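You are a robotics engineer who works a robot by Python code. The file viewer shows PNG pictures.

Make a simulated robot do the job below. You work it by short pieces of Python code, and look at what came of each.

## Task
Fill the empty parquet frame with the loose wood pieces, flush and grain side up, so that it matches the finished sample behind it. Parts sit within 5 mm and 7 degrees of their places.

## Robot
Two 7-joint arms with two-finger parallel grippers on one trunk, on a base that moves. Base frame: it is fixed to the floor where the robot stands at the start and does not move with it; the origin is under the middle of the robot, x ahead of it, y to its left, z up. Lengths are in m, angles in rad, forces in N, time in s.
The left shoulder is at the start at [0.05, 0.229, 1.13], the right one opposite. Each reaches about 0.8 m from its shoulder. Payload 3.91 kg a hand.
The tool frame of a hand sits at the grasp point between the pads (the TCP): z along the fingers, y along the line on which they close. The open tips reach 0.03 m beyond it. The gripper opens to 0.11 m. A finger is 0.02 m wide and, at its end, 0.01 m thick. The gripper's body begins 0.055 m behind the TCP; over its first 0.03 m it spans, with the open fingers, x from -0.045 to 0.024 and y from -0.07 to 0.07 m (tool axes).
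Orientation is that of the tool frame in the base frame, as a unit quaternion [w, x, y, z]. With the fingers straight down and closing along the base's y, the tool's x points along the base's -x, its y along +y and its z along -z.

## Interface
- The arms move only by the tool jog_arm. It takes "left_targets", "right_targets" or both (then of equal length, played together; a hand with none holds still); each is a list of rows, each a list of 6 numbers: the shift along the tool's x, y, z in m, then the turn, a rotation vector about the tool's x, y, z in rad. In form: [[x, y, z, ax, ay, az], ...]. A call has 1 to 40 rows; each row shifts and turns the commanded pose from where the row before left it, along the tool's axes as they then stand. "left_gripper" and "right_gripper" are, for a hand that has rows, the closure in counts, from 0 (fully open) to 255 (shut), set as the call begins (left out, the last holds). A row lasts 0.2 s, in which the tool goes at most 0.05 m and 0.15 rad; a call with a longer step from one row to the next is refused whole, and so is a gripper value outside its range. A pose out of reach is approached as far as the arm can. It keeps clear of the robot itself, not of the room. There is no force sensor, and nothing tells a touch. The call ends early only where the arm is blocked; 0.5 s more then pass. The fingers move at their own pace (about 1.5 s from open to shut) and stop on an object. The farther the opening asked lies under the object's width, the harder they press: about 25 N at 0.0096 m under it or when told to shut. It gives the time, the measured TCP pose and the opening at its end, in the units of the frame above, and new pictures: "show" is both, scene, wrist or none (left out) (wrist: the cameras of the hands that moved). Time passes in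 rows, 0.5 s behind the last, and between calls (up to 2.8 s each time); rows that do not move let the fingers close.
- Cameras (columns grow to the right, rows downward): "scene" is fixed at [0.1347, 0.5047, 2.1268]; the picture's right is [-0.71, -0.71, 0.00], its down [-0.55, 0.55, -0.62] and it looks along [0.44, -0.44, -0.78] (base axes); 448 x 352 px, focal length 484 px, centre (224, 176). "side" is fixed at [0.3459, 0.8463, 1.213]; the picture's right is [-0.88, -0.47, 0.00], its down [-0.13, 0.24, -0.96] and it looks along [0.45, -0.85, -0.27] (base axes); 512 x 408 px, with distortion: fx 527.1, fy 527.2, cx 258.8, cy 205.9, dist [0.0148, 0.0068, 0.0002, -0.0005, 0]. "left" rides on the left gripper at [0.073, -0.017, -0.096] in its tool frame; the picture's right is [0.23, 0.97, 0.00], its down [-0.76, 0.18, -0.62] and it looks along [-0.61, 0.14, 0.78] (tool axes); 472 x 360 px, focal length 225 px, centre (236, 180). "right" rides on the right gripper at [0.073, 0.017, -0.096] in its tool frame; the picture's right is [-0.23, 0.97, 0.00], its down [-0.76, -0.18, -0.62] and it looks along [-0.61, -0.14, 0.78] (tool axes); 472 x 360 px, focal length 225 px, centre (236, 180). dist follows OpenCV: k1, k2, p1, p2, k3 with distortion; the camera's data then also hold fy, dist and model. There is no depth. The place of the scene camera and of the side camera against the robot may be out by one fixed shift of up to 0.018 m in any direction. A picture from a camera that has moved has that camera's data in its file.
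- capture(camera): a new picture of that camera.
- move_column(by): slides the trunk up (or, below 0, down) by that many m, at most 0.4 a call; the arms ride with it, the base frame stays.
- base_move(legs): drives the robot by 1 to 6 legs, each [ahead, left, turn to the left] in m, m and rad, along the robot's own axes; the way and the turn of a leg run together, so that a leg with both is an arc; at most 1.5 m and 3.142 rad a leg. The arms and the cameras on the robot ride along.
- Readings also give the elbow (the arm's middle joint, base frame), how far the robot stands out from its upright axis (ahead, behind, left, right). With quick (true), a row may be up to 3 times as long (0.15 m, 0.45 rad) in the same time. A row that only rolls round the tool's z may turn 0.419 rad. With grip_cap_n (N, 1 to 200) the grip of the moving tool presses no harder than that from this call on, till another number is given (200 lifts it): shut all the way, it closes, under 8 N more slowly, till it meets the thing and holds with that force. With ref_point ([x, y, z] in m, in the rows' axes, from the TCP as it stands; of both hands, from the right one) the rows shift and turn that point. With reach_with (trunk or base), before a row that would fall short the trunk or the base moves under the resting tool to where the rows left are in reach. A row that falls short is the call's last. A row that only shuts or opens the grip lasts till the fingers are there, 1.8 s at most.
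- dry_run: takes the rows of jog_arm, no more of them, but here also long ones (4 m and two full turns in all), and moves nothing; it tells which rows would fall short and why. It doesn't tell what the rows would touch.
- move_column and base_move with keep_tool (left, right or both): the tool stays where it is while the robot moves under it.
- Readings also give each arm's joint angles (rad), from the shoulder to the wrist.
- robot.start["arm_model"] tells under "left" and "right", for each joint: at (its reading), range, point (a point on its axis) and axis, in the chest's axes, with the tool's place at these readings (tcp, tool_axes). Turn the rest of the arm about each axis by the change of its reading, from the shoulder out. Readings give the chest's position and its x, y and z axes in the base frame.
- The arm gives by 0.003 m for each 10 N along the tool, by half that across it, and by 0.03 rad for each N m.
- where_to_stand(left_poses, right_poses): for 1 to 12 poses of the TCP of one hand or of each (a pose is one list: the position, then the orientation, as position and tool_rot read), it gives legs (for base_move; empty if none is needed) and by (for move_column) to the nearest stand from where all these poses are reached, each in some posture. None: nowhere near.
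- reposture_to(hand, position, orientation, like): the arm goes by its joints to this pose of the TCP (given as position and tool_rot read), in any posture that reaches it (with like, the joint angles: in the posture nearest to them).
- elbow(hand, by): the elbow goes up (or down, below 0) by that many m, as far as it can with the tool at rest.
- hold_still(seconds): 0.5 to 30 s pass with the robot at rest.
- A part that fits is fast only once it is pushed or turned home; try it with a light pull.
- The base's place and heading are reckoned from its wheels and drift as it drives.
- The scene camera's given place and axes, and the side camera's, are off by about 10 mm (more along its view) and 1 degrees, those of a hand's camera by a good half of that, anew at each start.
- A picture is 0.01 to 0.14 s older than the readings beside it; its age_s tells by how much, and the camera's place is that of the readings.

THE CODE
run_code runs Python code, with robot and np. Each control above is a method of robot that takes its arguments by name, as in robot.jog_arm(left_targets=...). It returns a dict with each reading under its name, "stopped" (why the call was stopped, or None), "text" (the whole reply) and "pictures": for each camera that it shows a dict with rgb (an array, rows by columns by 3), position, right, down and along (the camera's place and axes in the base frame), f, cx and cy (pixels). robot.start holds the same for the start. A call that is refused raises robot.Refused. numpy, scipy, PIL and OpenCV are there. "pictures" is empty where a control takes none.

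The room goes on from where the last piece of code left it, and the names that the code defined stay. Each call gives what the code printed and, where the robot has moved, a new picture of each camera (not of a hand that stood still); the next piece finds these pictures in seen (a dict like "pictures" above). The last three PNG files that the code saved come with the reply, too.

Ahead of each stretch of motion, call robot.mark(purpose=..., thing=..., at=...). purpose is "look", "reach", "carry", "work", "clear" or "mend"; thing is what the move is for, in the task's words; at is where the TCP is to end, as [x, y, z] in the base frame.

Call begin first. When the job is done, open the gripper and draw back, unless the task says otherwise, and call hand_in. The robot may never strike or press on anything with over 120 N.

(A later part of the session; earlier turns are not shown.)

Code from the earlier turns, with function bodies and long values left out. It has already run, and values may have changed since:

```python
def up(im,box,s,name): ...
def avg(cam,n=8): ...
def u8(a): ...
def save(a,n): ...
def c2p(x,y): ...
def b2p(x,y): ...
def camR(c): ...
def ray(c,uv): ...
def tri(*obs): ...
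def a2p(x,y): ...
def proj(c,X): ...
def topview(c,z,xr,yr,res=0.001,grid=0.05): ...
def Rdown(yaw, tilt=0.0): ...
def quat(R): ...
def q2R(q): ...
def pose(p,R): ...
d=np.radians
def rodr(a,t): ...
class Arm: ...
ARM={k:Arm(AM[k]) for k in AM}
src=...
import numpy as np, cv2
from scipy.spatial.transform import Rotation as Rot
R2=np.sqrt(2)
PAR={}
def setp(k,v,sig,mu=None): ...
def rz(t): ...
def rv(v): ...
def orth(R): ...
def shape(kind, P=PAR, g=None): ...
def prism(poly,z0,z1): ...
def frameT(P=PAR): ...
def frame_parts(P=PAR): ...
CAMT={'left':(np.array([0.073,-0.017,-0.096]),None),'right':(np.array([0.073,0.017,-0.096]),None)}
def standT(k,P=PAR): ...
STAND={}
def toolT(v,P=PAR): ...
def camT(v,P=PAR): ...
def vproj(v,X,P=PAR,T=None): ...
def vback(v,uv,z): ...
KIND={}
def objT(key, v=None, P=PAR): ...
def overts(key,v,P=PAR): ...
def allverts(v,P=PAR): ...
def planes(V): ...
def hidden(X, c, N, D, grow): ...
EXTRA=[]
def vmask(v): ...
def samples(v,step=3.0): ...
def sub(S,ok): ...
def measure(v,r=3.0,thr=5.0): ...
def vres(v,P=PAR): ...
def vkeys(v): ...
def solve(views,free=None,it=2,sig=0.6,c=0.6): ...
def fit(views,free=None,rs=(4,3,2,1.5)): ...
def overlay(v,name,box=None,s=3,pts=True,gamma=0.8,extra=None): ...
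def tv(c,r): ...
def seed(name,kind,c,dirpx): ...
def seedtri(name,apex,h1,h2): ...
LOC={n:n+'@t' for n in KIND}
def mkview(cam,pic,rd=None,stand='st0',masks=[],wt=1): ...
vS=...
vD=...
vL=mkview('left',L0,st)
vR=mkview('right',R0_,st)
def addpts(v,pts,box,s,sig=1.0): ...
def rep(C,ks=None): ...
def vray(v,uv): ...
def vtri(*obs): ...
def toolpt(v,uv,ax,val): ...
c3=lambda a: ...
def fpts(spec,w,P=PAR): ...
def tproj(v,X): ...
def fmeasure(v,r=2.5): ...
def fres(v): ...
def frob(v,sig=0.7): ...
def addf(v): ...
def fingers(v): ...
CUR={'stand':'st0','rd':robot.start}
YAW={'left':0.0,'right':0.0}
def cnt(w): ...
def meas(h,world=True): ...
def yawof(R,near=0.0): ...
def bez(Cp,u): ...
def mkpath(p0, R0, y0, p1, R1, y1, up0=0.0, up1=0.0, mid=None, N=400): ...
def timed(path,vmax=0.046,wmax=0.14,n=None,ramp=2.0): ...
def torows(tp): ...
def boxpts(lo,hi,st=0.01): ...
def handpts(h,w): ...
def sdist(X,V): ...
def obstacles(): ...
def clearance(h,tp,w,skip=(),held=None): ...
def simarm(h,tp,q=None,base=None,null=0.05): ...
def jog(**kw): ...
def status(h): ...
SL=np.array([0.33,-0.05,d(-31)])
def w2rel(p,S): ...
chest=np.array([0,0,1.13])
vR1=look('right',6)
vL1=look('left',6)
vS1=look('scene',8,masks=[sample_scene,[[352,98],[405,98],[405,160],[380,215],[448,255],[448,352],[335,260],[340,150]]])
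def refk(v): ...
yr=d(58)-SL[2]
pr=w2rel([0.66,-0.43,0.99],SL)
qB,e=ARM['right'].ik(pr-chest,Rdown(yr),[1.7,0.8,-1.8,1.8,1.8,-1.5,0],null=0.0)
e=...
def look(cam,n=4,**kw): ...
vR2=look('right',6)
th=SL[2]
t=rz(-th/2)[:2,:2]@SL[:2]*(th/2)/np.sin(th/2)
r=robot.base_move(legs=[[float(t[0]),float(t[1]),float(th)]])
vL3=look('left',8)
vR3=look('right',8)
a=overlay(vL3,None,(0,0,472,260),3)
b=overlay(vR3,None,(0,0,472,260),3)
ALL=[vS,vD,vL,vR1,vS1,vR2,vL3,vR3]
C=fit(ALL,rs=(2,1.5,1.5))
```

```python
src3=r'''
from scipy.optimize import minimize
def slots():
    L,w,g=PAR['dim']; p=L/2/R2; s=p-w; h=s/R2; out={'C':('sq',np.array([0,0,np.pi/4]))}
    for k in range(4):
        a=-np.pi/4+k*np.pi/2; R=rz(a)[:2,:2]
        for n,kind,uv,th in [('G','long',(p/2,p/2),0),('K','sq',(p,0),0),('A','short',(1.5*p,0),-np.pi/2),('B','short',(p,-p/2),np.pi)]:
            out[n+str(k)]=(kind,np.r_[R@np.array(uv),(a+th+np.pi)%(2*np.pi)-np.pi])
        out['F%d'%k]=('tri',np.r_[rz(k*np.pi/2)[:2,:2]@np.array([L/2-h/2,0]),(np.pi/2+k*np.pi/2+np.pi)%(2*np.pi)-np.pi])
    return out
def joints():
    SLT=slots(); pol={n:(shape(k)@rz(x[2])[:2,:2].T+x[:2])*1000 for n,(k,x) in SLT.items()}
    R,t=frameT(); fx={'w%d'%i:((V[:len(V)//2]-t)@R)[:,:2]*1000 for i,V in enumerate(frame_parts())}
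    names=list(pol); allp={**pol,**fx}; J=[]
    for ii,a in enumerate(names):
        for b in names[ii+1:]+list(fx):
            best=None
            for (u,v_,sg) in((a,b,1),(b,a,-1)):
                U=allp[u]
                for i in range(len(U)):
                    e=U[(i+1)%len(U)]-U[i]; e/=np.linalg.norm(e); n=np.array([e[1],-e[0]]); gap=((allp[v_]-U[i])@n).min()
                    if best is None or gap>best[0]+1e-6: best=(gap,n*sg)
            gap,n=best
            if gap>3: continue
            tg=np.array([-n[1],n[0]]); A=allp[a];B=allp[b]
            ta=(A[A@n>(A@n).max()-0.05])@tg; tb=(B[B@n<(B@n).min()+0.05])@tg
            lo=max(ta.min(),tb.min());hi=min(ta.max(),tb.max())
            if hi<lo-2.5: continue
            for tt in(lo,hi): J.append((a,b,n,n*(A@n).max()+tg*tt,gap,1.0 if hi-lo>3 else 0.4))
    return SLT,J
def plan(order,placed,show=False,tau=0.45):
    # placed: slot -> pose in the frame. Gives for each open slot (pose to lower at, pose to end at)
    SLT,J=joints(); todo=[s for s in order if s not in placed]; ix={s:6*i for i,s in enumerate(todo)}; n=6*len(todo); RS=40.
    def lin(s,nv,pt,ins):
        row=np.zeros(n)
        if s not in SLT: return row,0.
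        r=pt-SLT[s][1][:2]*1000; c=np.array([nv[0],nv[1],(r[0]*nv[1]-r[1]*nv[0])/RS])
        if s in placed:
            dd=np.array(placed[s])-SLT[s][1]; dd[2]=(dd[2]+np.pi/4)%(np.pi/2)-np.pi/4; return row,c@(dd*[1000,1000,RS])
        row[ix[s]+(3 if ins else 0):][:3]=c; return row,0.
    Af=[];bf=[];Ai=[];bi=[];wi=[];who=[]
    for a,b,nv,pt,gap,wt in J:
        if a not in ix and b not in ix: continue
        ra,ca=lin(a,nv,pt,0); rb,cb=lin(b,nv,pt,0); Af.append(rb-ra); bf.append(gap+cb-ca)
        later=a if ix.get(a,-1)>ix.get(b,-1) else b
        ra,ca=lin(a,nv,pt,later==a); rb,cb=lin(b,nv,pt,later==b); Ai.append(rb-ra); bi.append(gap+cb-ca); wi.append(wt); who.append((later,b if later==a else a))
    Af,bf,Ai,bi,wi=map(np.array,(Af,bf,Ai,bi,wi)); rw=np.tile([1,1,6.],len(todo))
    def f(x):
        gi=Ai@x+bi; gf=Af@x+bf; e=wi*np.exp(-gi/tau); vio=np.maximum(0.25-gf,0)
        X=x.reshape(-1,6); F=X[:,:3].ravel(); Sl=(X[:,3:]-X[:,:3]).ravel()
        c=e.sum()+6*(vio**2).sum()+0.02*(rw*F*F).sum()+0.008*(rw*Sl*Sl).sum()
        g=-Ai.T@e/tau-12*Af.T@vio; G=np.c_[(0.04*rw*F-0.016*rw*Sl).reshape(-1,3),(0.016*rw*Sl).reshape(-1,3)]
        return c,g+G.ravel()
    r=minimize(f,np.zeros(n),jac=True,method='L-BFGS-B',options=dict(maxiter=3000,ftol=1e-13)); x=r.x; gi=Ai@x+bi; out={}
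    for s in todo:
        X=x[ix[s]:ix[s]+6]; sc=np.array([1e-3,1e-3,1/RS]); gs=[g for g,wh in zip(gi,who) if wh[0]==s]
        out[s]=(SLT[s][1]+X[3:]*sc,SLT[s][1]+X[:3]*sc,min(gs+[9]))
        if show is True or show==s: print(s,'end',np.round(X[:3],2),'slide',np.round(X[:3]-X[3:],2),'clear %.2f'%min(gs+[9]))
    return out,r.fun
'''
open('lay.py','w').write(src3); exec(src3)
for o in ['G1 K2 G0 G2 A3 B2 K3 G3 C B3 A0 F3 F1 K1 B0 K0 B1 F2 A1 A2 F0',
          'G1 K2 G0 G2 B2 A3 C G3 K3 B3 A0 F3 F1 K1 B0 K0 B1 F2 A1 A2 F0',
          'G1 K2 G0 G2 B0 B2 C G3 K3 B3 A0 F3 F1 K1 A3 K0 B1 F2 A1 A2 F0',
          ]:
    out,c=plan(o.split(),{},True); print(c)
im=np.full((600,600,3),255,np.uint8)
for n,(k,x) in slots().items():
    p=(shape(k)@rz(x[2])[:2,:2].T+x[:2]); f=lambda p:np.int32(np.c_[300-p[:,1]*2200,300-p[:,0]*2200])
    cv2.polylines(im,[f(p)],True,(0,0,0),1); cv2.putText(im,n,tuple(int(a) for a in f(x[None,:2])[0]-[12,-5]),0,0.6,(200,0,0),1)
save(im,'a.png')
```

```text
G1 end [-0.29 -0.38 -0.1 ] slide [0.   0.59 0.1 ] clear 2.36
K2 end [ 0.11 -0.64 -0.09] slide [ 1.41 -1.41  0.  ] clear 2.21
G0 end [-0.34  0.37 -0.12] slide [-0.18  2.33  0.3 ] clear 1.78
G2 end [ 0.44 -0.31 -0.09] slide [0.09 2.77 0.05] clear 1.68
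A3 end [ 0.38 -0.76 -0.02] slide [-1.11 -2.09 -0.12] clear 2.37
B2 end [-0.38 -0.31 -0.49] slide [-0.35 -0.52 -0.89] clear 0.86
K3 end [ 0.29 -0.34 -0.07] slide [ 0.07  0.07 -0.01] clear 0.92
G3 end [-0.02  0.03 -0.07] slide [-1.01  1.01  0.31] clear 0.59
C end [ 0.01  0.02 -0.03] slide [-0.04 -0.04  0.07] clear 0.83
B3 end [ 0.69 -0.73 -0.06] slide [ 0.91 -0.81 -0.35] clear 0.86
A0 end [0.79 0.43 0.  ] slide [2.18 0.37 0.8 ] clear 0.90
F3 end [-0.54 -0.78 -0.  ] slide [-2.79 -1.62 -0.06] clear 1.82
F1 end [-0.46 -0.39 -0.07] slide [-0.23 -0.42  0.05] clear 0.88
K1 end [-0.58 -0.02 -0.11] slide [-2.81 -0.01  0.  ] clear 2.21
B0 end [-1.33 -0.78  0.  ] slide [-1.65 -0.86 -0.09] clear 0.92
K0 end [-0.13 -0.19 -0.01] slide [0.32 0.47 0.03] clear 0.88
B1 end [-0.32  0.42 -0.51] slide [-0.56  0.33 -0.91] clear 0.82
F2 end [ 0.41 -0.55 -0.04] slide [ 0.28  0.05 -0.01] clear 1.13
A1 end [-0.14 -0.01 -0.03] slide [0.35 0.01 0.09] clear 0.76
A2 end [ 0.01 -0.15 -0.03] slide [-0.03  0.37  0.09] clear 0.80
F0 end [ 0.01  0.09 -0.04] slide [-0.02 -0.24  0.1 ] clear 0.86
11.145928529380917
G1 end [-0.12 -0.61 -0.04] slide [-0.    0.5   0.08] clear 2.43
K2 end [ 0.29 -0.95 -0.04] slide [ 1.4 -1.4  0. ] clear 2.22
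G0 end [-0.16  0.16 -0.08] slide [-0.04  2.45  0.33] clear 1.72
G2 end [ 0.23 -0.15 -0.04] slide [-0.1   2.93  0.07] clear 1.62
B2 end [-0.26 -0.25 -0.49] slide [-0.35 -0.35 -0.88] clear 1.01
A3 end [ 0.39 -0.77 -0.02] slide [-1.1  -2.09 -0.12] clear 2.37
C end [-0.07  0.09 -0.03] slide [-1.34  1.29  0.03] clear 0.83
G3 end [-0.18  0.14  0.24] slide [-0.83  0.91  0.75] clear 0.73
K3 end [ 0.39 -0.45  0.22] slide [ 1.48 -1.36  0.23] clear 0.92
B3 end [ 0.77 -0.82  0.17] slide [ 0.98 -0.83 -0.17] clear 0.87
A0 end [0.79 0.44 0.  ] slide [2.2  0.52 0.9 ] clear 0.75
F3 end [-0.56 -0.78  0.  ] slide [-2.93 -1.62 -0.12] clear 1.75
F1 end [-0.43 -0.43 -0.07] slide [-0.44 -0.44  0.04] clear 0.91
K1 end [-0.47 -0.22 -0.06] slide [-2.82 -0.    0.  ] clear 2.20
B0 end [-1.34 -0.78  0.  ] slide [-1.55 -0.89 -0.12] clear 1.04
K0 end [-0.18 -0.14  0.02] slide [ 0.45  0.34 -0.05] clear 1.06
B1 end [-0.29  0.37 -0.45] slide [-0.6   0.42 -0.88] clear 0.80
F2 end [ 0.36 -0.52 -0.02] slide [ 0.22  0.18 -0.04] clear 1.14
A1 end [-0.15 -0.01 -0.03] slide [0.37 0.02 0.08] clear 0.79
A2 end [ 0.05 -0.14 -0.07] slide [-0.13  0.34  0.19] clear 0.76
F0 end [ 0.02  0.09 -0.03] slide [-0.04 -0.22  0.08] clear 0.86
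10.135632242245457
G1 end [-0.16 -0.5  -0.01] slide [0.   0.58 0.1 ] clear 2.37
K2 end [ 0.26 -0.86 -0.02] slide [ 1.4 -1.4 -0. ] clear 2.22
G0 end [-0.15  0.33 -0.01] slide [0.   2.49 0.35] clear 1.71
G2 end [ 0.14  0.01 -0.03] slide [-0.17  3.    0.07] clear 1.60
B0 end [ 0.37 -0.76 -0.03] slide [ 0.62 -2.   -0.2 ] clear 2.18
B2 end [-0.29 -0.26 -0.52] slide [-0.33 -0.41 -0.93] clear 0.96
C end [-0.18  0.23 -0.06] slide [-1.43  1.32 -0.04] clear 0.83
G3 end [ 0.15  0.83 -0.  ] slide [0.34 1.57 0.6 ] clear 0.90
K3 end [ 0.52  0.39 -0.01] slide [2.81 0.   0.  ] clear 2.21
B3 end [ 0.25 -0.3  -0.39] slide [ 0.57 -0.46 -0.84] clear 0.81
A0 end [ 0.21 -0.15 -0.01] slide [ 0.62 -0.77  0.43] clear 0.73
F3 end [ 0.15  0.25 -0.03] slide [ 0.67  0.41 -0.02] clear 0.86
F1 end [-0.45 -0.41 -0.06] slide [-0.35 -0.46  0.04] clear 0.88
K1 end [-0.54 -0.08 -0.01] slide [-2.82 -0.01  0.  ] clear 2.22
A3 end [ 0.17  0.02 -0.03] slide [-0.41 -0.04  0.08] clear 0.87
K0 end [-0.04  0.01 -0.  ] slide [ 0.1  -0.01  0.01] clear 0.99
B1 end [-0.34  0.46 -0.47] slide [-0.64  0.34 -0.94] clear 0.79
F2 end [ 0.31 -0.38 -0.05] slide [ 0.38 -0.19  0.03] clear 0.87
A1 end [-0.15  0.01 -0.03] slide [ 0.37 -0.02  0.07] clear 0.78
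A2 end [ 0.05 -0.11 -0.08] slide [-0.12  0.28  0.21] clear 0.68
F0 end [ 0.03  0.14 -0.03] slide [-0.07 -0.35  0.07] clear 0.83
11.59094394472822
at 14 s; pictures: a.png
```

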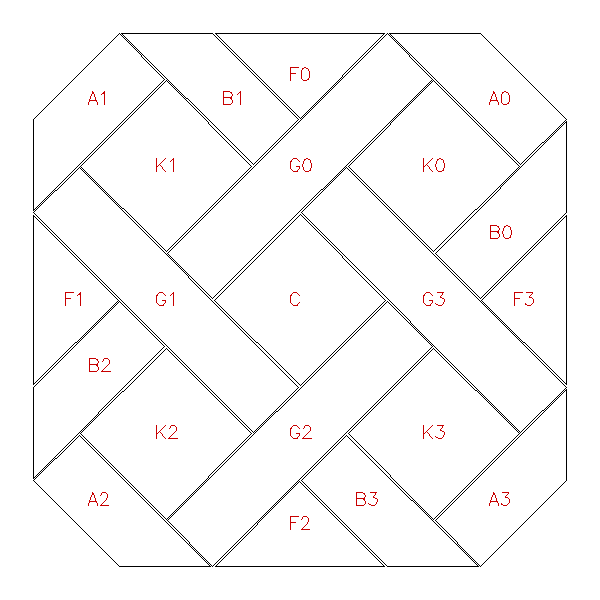

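```python
import time,random
_joints=joints; JC=_joints()
def joints(): return JC
t0=time.time()
for o in ['A2 B2 K2 F1 F2 G2 G1 B3 C K3 K1 A3 G3 G0 A1 B1 F3 F0 K0 B0 A0',
          'G1 F1 B2 K2 A2 G2 F2 B3 K3 C K1 A1 A3 G3 G0 B1 F0 F3 B0 K0 A0',
          'G1 F1 B2 K2 A2 G2 K1 G0 F2 B3 K3 C A3 G3 A1 B1 F0 F3 B0 K0 A0',
          'G1 K2 G2 G0 K1 B2 A2 F1 C G3 K3 B3 A3 F2 A1 B1 F0 K0 B0 F3 A0']:
    out,c=plan(o.split(),{}); print(round(c,2),[(k,round(v[2],2)) for k,v in out.items()])
print(time.time()-t0)
import os; print(os.cpu_count())
```

```text
5.74 [('A2', np.float64(2.4)), ('B2', np.float64(2.0)), ('K2', np.float64(2.22)), ('F1', np.float64(1.81)), ('F2', np.float64(2.24)), ('G2', np.float64(1.63)), ('G1', np.float64(1.78)), ('B3', np.float64(0.86)), ('C', np.float64(2.22)), ('K3', np.float64(2.22)), ('K1', np.float64(2.25)), ('A3', np.float64(0.85)), ('G3', np.float64(1.78)), ('G0', np.float64(0.78)), ('A1', np.float64(0.66)), ('B1', np.float64(1.33)), ('F3', np.float64(1.91)), ('F0', np.float64(1.48)), ('K0', np.float64(2.17)), ('B0', np.float64(1.17)), ('A0', np.float64(1.26))]
6.69 [('G1', np.float64(2.27)), ('F1', np.float64(1.93)), ('B2', np.float64(0.84)), ('K2', np.float64(2.2)), ('A2', np.float64(0.91)), ('G2', np.float64(1.62)), ('F2', np.float64(1.89)), ('B3', np.float64(0.85)), ('K3', np.float64(2.21)), ('C', np.float64(2.19)), ('K1', np.float64(2.19)), ('A1', np.float64(0.65)), ('A3', np.float64(0.86)), ('G3', np.float64(1.7)), ('G0', np.float64(0.82)), ('B1', np.float64(1.18)), ('F0', np.float64(1.37)), ('F3', np.float64(1.89)), ('B0', np.float64(1.33)), ('K0', np.float64(1.27)), ('A0', np.float64(0.85))]
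7.28 [('G1', np.float64(2.25)), ('F1', np.float64(1.91)), ('B2', np.float64(0.81)), ('K2', np.float64(2.19)), ('A2', np.float64(0.89)), ('G2', np.float64(1.61)), ('K1', np.float64(2.17)), ('G0', np.float64(1.92)), ('F2', np.float64(1.89)), ('B3', np.float64(0.83)), ('K3', np.float64(2.21)), ('C', np.float64(0.84)), ('A3', np.float64(0.83)), ('G3', np.float64(0.85)), ('A1', np.float64(0.69)), ('B1', np.float64(0.85)), ('F0', np.float64(1.15)), ('F3', np.float64(1.95)), ('B0', np.float64(1.33)), ('K0', np.float64(1.55)), ('A0', np.float64(0.88))]
10.61 [('G1', np.float64(2.35)), ('K2', np.float64(2.22)), ('G2', np.float64(1.62)), ('G0', np.float64(1.72)), ('K1', np.float64(2.21)), ('B2', np.float64(0.95)), ('A2', np.float64(0.74)), ('F1', np.float64(0.88)), ('C', np.float64(0.81)), ('G3', np.float64(1.0)), ('K3', np.float64(2.21)), ('B3', np.float64(0.86)), ('A3', np.float64(0.89)), ('F2', np.float64(0.89)), ('A1', np.float64(0.69)), ('B1', np.float64(0.81)), ('F0', np.float64(1.06)), ('K0', np.float64(2.22)), ('B0', np.float64(1.04)), ('F3', np.float64(0.93)), ('A0', np.float64(0.82))]
0.32380199432373047
2
at 14 s; pictures: none, as the robot has not moved
```

```python
def oc(o): return plan(o,{})[1]
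o='G2 F2 B3 K3 A3 G3 F3 B0 K0 C K2 A0 G0 G1 A2 B2 F0 F1 K1 B1 A1'.split()
random.seed(1); best=(oc(o),o); cur=best; t0=time.time(); print(best)
while time.time()-t0<50:
    o=list(cur[1]); lo,hi=(0,14) if random.random()<0.7 else (14,21)
    i=random.randrange(lo,hi); j=random.randrange(lo,hi); o.insert(j,o.pop(i))
    if o[0][0]!='G' or i==j: continue
    c=oc(o)
    if c<cur[0]-0.06*np.log(random.random()): cur=(c,o)
    if c<best[0]: best=(c,o)
print(best); plan(best[1],{},True);
```

```text
(np.float64(6.86527901355316), ['G2', 'F2', 'B3', 'K3', 'A3', 'G3', 'F3', 'B0', 'K0', 'C', 'K2', 'A0', 'G0', 'G1', 'A2', 'B2', 'F0', 'F1', 'K1', 'B1', 'A1'])
(np.float64(6.132370893585342), ['G2', 'F2', 'B3', 'A3', 'G1', 'C', 'F3', 'B0', 'A0', 'K2', 'K0', 'K3', 'G3', 'G0', 'F0', 'B1', 'A1', 'K1', 'F1', 'A2', 'B2'])
G2 end [ 0.14 -0.22  0.13] slide [-0.85 -0.    0.14] clear 2.19
F2 end [-0.01 -0.53  0.01] slide [-0.98  2.34 -0.09] clear 1.90
B3 end [-0.23  0.03  0.01] slide [-1.36  1.85 -0.62] clear 0.80
A3 end [ 0.04 -0.41  0.  ] slide [-2.4  -1.28 -0.23] clear 1.95
G1 end [-0.42 -0.47  0.13] slide [-2.39 -0.11  0.32] clear 1.75
C end [-0.62 -0.07  0.11] slide [-2.8  -0.01 -0.01] clear 2.22
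F3 end [ 1.1  -0.78  0.  ] slide [-0.05 -1.99  0.  ] clear 2.23
B0 end [ 0.39 -0.79  0.07] slide [-0.22 -2.61 -0.08] clear 1.96
A0 end [ 0.39  0.04 -0.06] slide [ 1.29 -2.37 -0.26] clear 1.97
K2 end [-0.01 -1.05  0.12] slide [ 0.   -2.81 -0.  ] clear 2.22
K0 end [ 0.04 -1.11 -0.06] slide [ 0.05 -2.75 -0.02] clear 2.18
K3 end [-0.48  0.44  0.03] slide [-1.3   1.4  -0.03] clear 0.93
G3 end [-0.32 -0.49  0.01] slide [-1.7  -1.26 -0.07] clear 0.96
G0 end [-0.66 -0.71  0.05] slide [-1.17 -1.05  0.33] clear 0.75
F0 end [ 0.74 -0.61 -0.03] slide [ 1.67 -2.01 -0.09] clear 1.91
B1 end [ 0.74 -1.41 -0.03] slide [ 1.57 -2.03 -0.41] clear 1.35
A1 end [ 0.27  0.07 -0.  ] slide [0.57 1.06 0.58] clear 0.88
K1 end [ 0.06 -0.22  0.01] slide [-0.16  0.55 -0.02] clear 1.41
F1 end [0.44 0.77 0.  ] slide [ 2.92  1.61 -0.1 ] clear 1.77
A2 end [-0.78 -1.25 -0.  ] slide [-1.43 -1.37  0.29] clear 0.66
B2 end [-0.07  0.01  0.1 ] slide [ 0.19 -0.04 -0.25] clear 0.96
at 14 s; pictures: none, as the robot has not moved
```

```python
okR=set('A1 B1 F0 F1 K1 A0 B2 A2 K0 K2 F2'.split())
def anneal(o,cuts,T=22):
    kind=lambda s:{'A':'S','B':'S'}.get(s[0],s[0]); best=cur=(oc(o),o); t0=time.time(); bd=[0]+cuts+[21]
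    while time.time()-t0<T:
        o=list(cur[1])
        if random.random()<0.4:
            i,j=random.sample(range(21),2)
            if kind(o[i])!=kind(o[j]): continue
            o[i],o[j]=o[j],o[i]
        else:
            b=random.randrange(len(bd)-1); i=random.randrange(bd[b],bd[b+1]); j=random.randrange(bd[b],bd[b+1])
            if i==j: continue
            o.insert(j,o.pop(i))
        if o[0][0]!='G' or not set(o[cuts[-1]:])<=okR or 'A1' in o[cuts[0]:cuts[1]]: continue
        c=oc(o)
        if c<cur[0]-0.08*np.log(random.random()): cur=(c,o)
        if c<best[0]: best=(c,o)
    return best
b1=anneal('G3 F3 B0 K0 A0 G0 K3 G2 A3 B3 C K2 G1 F2 F0 B1 A1 K1 F1 A2 B2'.split(),[8,13],45); print(b1); plan(b1[1],{},True);
for n,psi in(('Q2',108),('Q2',18),('T1',57),('S1',178),('L1',89),('L2',188)):
    a=PAR[LOC[n]]; p1=np.array([a[0],a[1],0.841]); tp=timed(mkpath(*meas('left'),YAW['left'],p1,Rdown(d(psi)),d(psi),0,0.06))
    print(n,psi,robot.dry_run(left_targets=torows(tp))['text'])
```

```text
(np.float64(7.4941767223323295), ['G3', 'F3', 'B0', 'K3', 'G2', 'A0', 'K0', 'G0', 'C', 'A3', 'B3', 'G1', 'K2', 'F0', 'F1', 'A2', 'F2', 'B1', 'K1', 'B2', 'A1'])
G3 end [0.37 0.32 0.21] slide [ 0.   -0.79  0.13] clear 2.22
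F3 end [0.61 0.04 0.01] slide [-2.37 -0.95 -0.11] clear 1.89
B0 end [ 0.03 -0.16  0.02] slide [-1.83 -1.35 -0.63] clear 0.82
K3 end [ 0.93 -0.11  0.06] slide [ 1.35 -1.35 -0.04] clear 2.17
G2 end [ 0.37 -0.42  0.04] slide [-0.36 -2.86  0.03] clear 1.90
A0 end [0.42 0.06 0.01] slide [ 1.27 -2.45 -0.24] clear 1.93
K0 end [-0.01 -0.02  0.01] slide [-1.06 -1.03 -0.09] clear 0.95
G0 end [ 0.52 -0.49 -0.08] slide [ 0.66 -3.19  0.16] clear 1.57
C end [ 0.2  -0.18  0.07] slide [ 1.33 -1.39  0.08] clear 0.80
A3 end [ 1.23 -0.78  0.  ] slide [ 1.29 -1.37  0.2 ] clear 0.72
B3 end [ 0.87 -0.97  0.06] slide [ 1.03 -0.77 -0.37] clear 0.89
G1 end [ 0.11 -0.96  0.07] slide [-0.24 -1.93  1.04] clear 1.18
K2 end [ 0.51 -1.43  0.04] slide [-0.01 -2.79 -0.  ] clear 2.21
F0 end [ 0.78 -0.73  0.  ] slide [ 1.6  -2.98 -0.05] clear 1.80
F1 end [ 0.14  0.38 -0.21] slide [ 1.95  1.35 -0.2 ] clear 1.99
A2 end [-0.68 -0.99 -0.07] slide [-1.57 -0.95  0.32] clear 0.87
F2 end [ 0.04 -0.28  0.  ] slide [-0.1   0.7  -0.01] clear 1.15
B1 end [ 0.79 -1.51  0.01] slide [ 1.36 -2.72 -0.63] clear 0.84
K1 end [-0.1  -0.57 -0.09] slide [-1.99 -0.84 -0.1 ] clear 1.23
B2 end [ 0.01 -0.08  0.02] slide [-0.03  0.21 -0.05] clear 1.22
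A1 end [ 0.02 -0.16 -0.07] slide [-0.04  0.39  0.18] clear 0.66
Q2 108 every row is in reach
Q2 18 every row is in reach
T1 57 every row is in reach
S1 178 every row is in reach
L1 89 every row is in reach
L2 188 every row is in reach
at 14 s; pictures: scene, side
```

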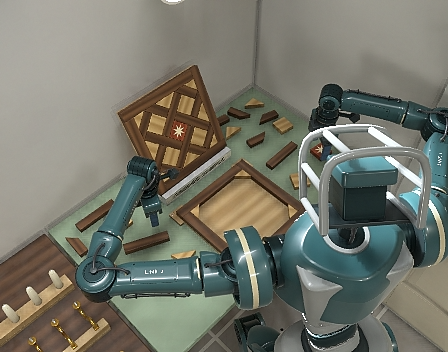

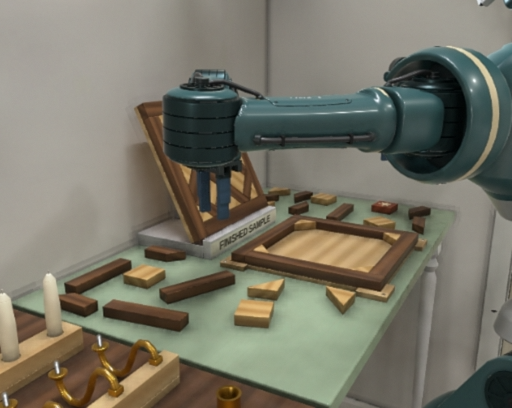

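```python
ORDER='G3 F3 B0 K3 G2 A0 K0 G0 C A3 B3 G1 K2 F0 F1 A2 F2 B1 K1 B2 A1'.split(); SLOT={}
LASTV={'left':vL3,'right':vR3}
NAME={'long':'long bar','short':'short mitred bar','sq':'square','tri':'triangle'}
def thing(n): return 'star square' if n=='ST' else NAME[KIND[n]]
def cur(h):
    v=LASTV.get(h)
    if v is not None and v.get('rdid',id(CUR['rd']))==id(CUR['rd']):
        R,p=toolT(v); return p,R
    return meas(h)
def look(cam,n=4,**kw):
    pic=avg(cam,n); v=mkview(cam,pic,CUR['rd'],CUR['stand'],**kw); v['rdid']=id(CUR['rd']); v['rd']=CUR['rd']
    if cam in CAMT: refk(v); LASTV[cam]=v
    return v
def w2r(p):
    Rs,t=standT(CUR['stand']); return [round(float(x),4) for x in Rs.T@(np.array(p)-t)]
def run(h,tp,y1,purpose,what,grip=None,dry=True,extra=0,**kw):
    rows=torows(tp)+[[0]*6]*extra
    if dry:
        t=robot.dry_run(**{h+'_targets':rows})['text']
        if not t.startswith('every'): print('DRY:',t); return None
    robot.mark(purpose=purpose,thing=what,at=w2r(tp[0][-1]))
    a={h+'_targets':rows}
    if grip is not None: a[h+'_gripper']=cnt(grip)
    r=jog(**a,**kw); YAW[h]=y1; p,R=meas(h)
    print('%d rows; err'%len(rows),np.round((p-tp[0][-1])*1000,1),np.round((Rot.from_matrix(R)*tp[1][-1].inv()).as_rotvec()*1000,1),'w',r[h+'_width'],'q',r[h+'_joint angles'],'el',r[h+'_elbow'],'cz',r['chest position'][2])
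    return r
def grasp_pose(n,psi,depth=0.007,off=(0,0),tilt=0.0,snap=True):
    a=PAR[LOC[n]]; y=a[2]+np.round((psi-a[2])/(np.pi/2))*np.pi/2; R=Rdown(y,tilt)
    tip=np.r_[a[:2]+rz(a[2])[:2,:2]@np.array(off),PAR['z'][0]+PAR['z'][1]-depth]
    return tip-0.03*R[:,2],R,y
p1,R1,y1=grasp_pose('L3',d(65))
tp=timed(mkpath(*cur('left'),YAW['left'],p1,R1,y1,[0,0,-0.03],0.04),vmax=0.035); print(p1,clearance('left',tp,0.048))
run('left',tp,y1,'reach','long bar')
v=look('left',6); C=fit([v],free=lambda k:k==v['id'],rs=(3,2,1.5)); rep(C); print(toolT(v)[1]-p1,Rot.from_matrix(toolT(v)[0]@R1.T).as_rotvec())
overlay(v,'a.png',(0,0,472,260),3);
```

```text
[0.862  0.1286 0.841 ] {'L3': (0.0094, 6)}
6 rows; err [0.9 0.9 1.2] [-3.2  5.1  3.4] w 0.048 q [1.346, 1.466, -1.662, 1.885, -1.689, 1.281, -1.021] el [0.689, 0.3564, 1.1206] cz 1.1326
v10 [ 0.0005 -0.0008 -0.0009  0.0002 -0.0011 -0.0016] +- [0.0001 0.     0.0001 0.0009 0.0005 0.0004]
[ 0.0016 -0.0007 -0.0003] [-0.0016  0.0034  0.0008]
at 16 s; pictures: scene, left, side, a.png
```

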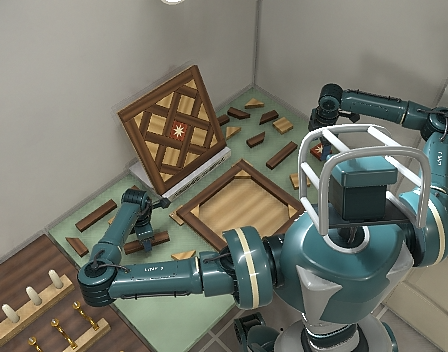

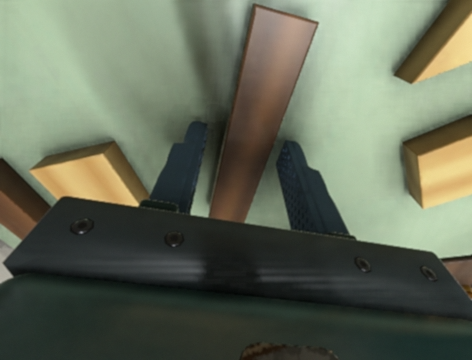

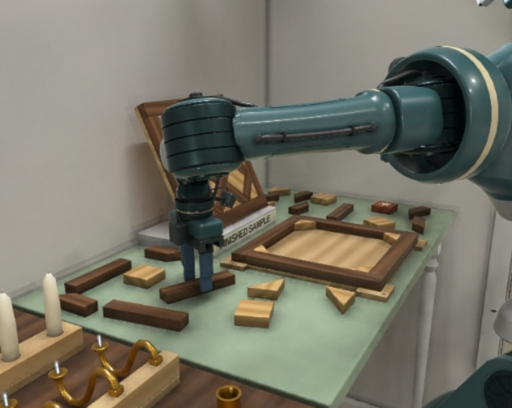

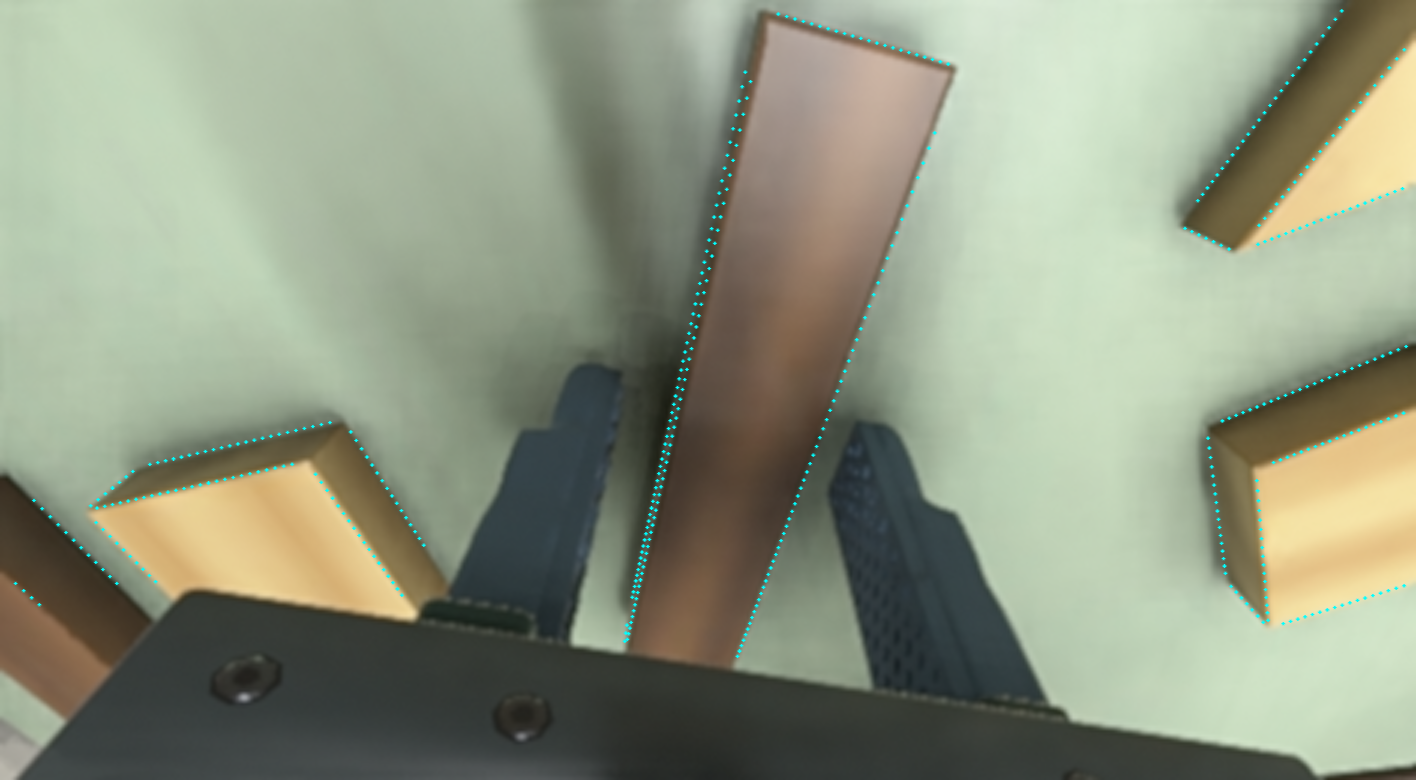

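```python
v10=v; v10['rgb']=avg('left',16)['rgb'].astype(np.float32); v10.pop('spl',None)
a=overlay(v10,None,(235,0,335,60),12,pts=False); b=overlay(v10,None,(372,50,472,110),12,pts=False); save(np.vstack([a,b]),'a.png')
a=overlay(v10,None,(25,130,155,200),9,pts=False); b=overlay(v10,None,(342,130,472,215),9,pts=False); save(np.vstack([a,b]),'b.png')
a=overlay(vR3,None,(230,0,330,80),10,pts=False); b=overlay(vR3,None,(300,90,400,175),10,pts=False); save(np.vstack([a,b]),'c.png')
```

```text
at 16 s; pictures: a.png, b.png, c.png
```

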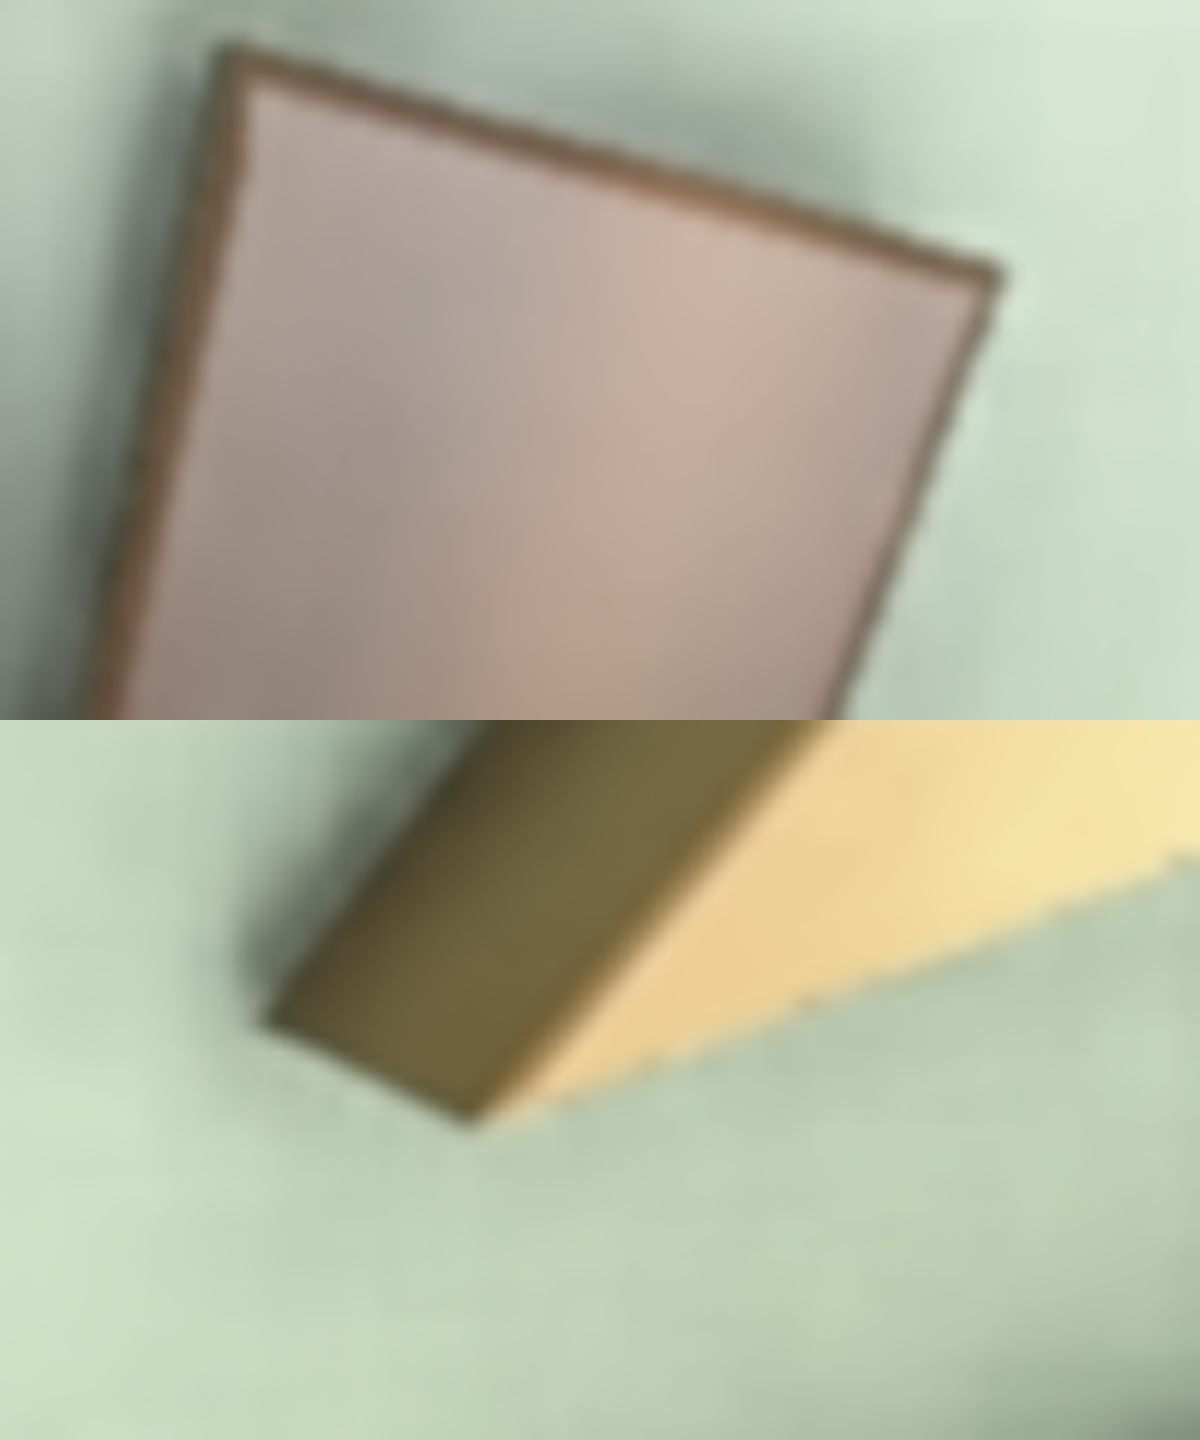

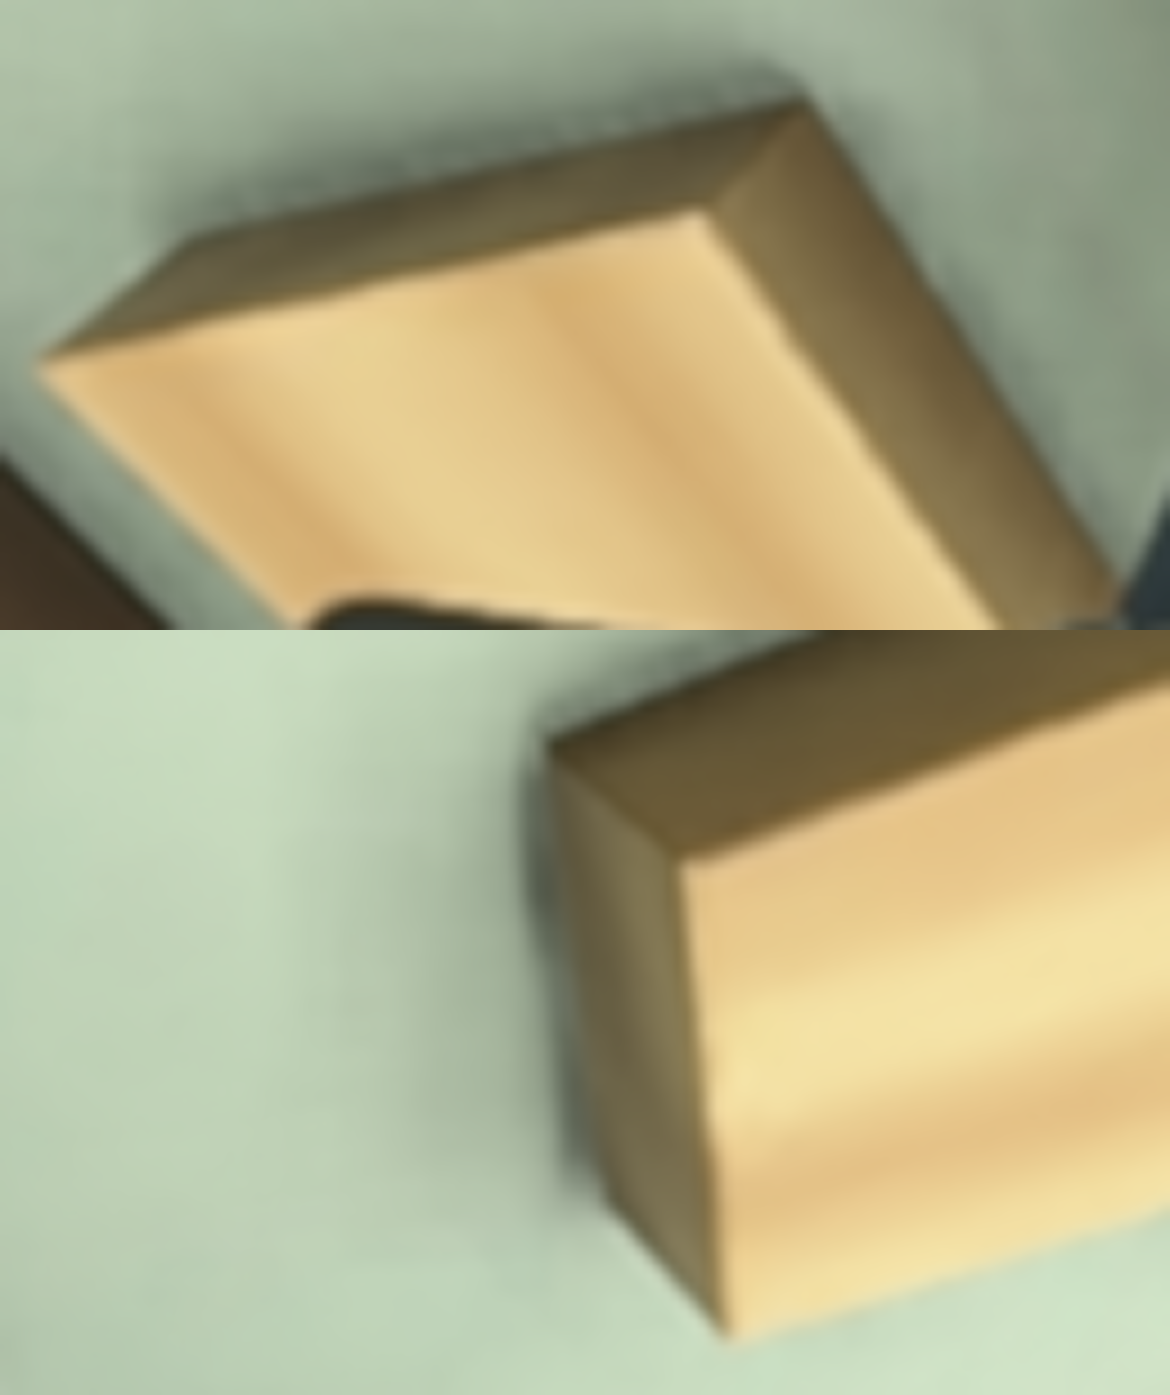

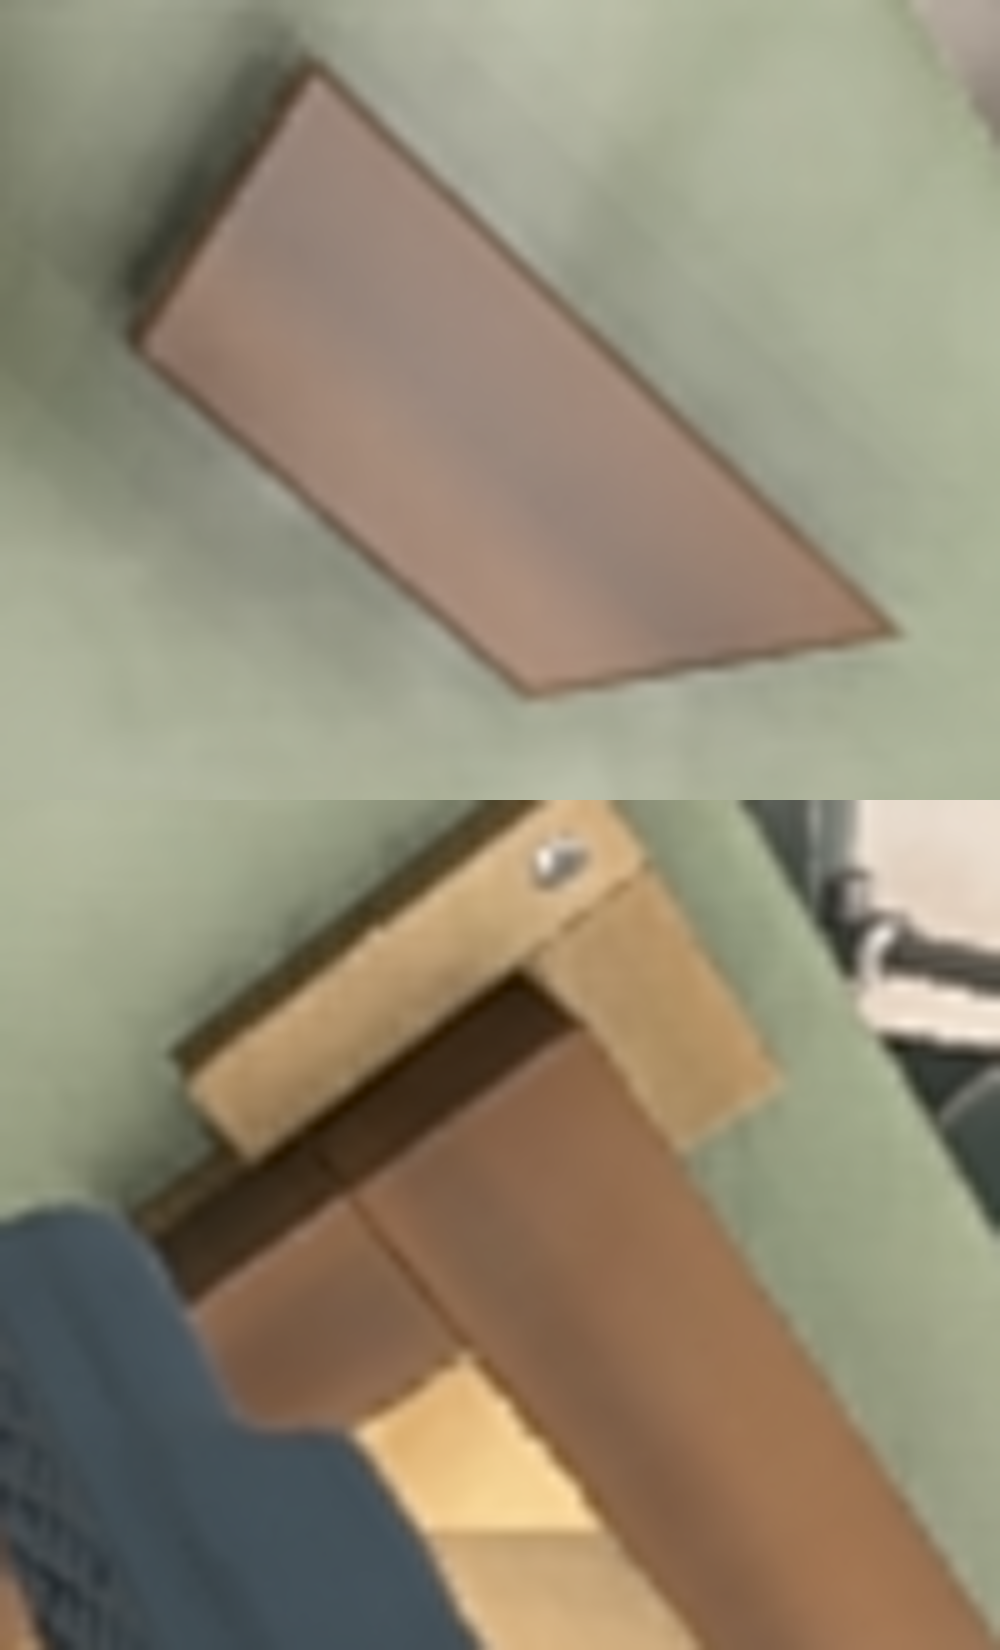

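```python
setp('ch',[0.0006,0.0003,0.0003],[0.00015,0.0003,0.0003])
src=src.replace("for t in ts: S.append((o,off[o]+i,off[o]+j,t,ty))",
"""up=N[0]; no=N[2+i%n] if ty<3 else 0*up
            for t in ts:
                vw=c-(V[i]*(1-t)+V[j]*t)
                of=((-up if (no+up)@vw>0 else -no) if ty==0 else (-0.65*no-0.35*up) if ty==1 else up if ty==2 else 0*up)
                ci=(1 if ty==2 else 0) if o>=4 else 2
                if o<4 and ty==2: of=0*up
                S.append((o,off[o]+i,off[o]+j,t,ty,ci,*of))""")
src=src.replace("X=A[i]*(1-t[:,None])+A[j]*t[:,None]; uv=vproj(v,X,T=T)","ci=S[:,5].astype(int); of=S[:,6:9]; X=A[i]*(1-t[:,None])+A[j]*t[:,None]+of*PAR['ch'][ci][:,None]; uv=vproj(v,X,T=T)")
src=src.replace("o,i,j,t,ty,X,uv=[a[ok] for a in(o,i,j,t,ty,X,uv)]","o,i,j,t,ty,X,uv,ci,of=[a[ok] for a in(o,i,j,t,ty,X,uv,ci,of)]")
src=src.replace("uv=uv,n=nn,tg=tg)","uv=uv,n=nn,tg=tg,ci=ci,of=of)")
src=src.replace("+A[S['j']]*S['t'][:,None]\n","+A[S['j']]*S['t'][:,None]+S['of']*P['ch'][S['ci']][:,None]\n")
src=src.replace("ks=['dim','z','fdim','fz','frame','cam_'+v['cam']]","ks=['ch','dim','z','fdim','fz','frame','cam_'+v['cam']]")
src=src.replace("hidden(X,c,N,D,-0.0002)","hidden(X,c,N,D,-0.0003)")
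import ast
def redef(src,names):
    for node in ast.parse(src).body:
        if isinstance(node,ast.FunctionDef) and node.name in names: exec(ast.get_source_segment(src,node),globals())
redef(src,['samples','vres','vkeys'])
for v in(vS,vS1,vD): v['wt']=0.4
for v in(v10,vL3,vR3): fmeasure(v,2); addf(v)
ALL.append(v10); t0=time.time()
C=fit(ALL,rs=(2,1.5,1.5)); print(time.time()-t0)
rep(C,['ch','dim','z','fdim','fz','frame','cam_left','cam_right','st1','fing','L3@t',v10['id']])
for v in ALL: print(v['cam'],len(v['S']['o']),round(np.median(np.abs(vres(v))),3),end='; ')
p1,R1,y1=grasp_pose('L3',d(65)); print('\n',toolT(v10)[1]-p1,Rot.from_matrix(toolT(v10)[0]@R1.T).as_rotvec())
def grip(h,w,purpose,what):
    robot.mark(purpose=purpose,thing=what,at=[float(x) for x in CUR['rd'][h+'_position']])
    r=jog(**{h+'_targets':[[0]*6],h+'_gripper':cnt(w)}); print('t',r['time_s'],'w',r[h+'_width'],r[h+'_position']); return r
grip('left',0.020,'reach','long bar')
```

```text
8.683125257492065
ch [0.0001 0.0004 0.0003] +- [0.0001 0.0002 0.0002]
dim [0.2436 0.0301 0.0008] +- [0.0009 0.0002 0.0002]
z [0.7999 0.0182 0.0089] +- [0.0008 0.0002 0.0003]
fdim [0.2444 0.3081 0.0397 0.0004] +- [0.0004 0.0005 0.0009 0.0004]
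fz [-0.] +- [0.0002]
frame [ 0.7198 -0.1591 -0.0024] +- [0.0005 0.0005 0.0013]
cam_left [-0.0034 -0.0036 -0.0007 -0.0033 -0.0043  0.0018 -0.0014 -0.002  -0.2012 -0.1575] +- [0.0003 0.0002 0.0006 0.0018 0.0013 0.001  0.0016 0.0012 0.255  0.2805]
cam_right [ 0.0074 -0.0025 -0.0032  0.0023  0.0114 -0.0027 -0.0014  0.0003 -0.1839  0.1243] +- [0.0003 0.0002 0.0005 0.0015 0.0012 0.0009 0.0015 0.0012 0.2586 0.2644]
st1 [-0.0015  0.0008  0.0006  0.0002] +- [0.0006 0.0007 0.0011 0.0004]
fing [0.0096 0.0006 0.0297] +- [0.0001 0.0001 0.0004]
L3@t [ 0.8619  0.1288 -2.0039] +- [0.0007 0.0006 0.0022]
v10 [ 0.0002 -0.0004 -0.0004 -0.0001 -0.0005 -0.0007] +- [0.0003 0.0003 0.0003 0.0009 0.0008 0.0008]
scene 810 0.084; side 1004 0.167; left 291 0.113; right 703 0.133; scene 863 0.077; right 421 0.105; left 654 0.18; right 865 0.121; left 457 0.177; 
 [ 0.0015 -0.0008 -0.0002] [-0.0019  0.004  -0.    ]
t 16.7 w 0.0285 [0.8647, 0.1281, 0.8417]
at 17 s; pictures: scene, left, side
```

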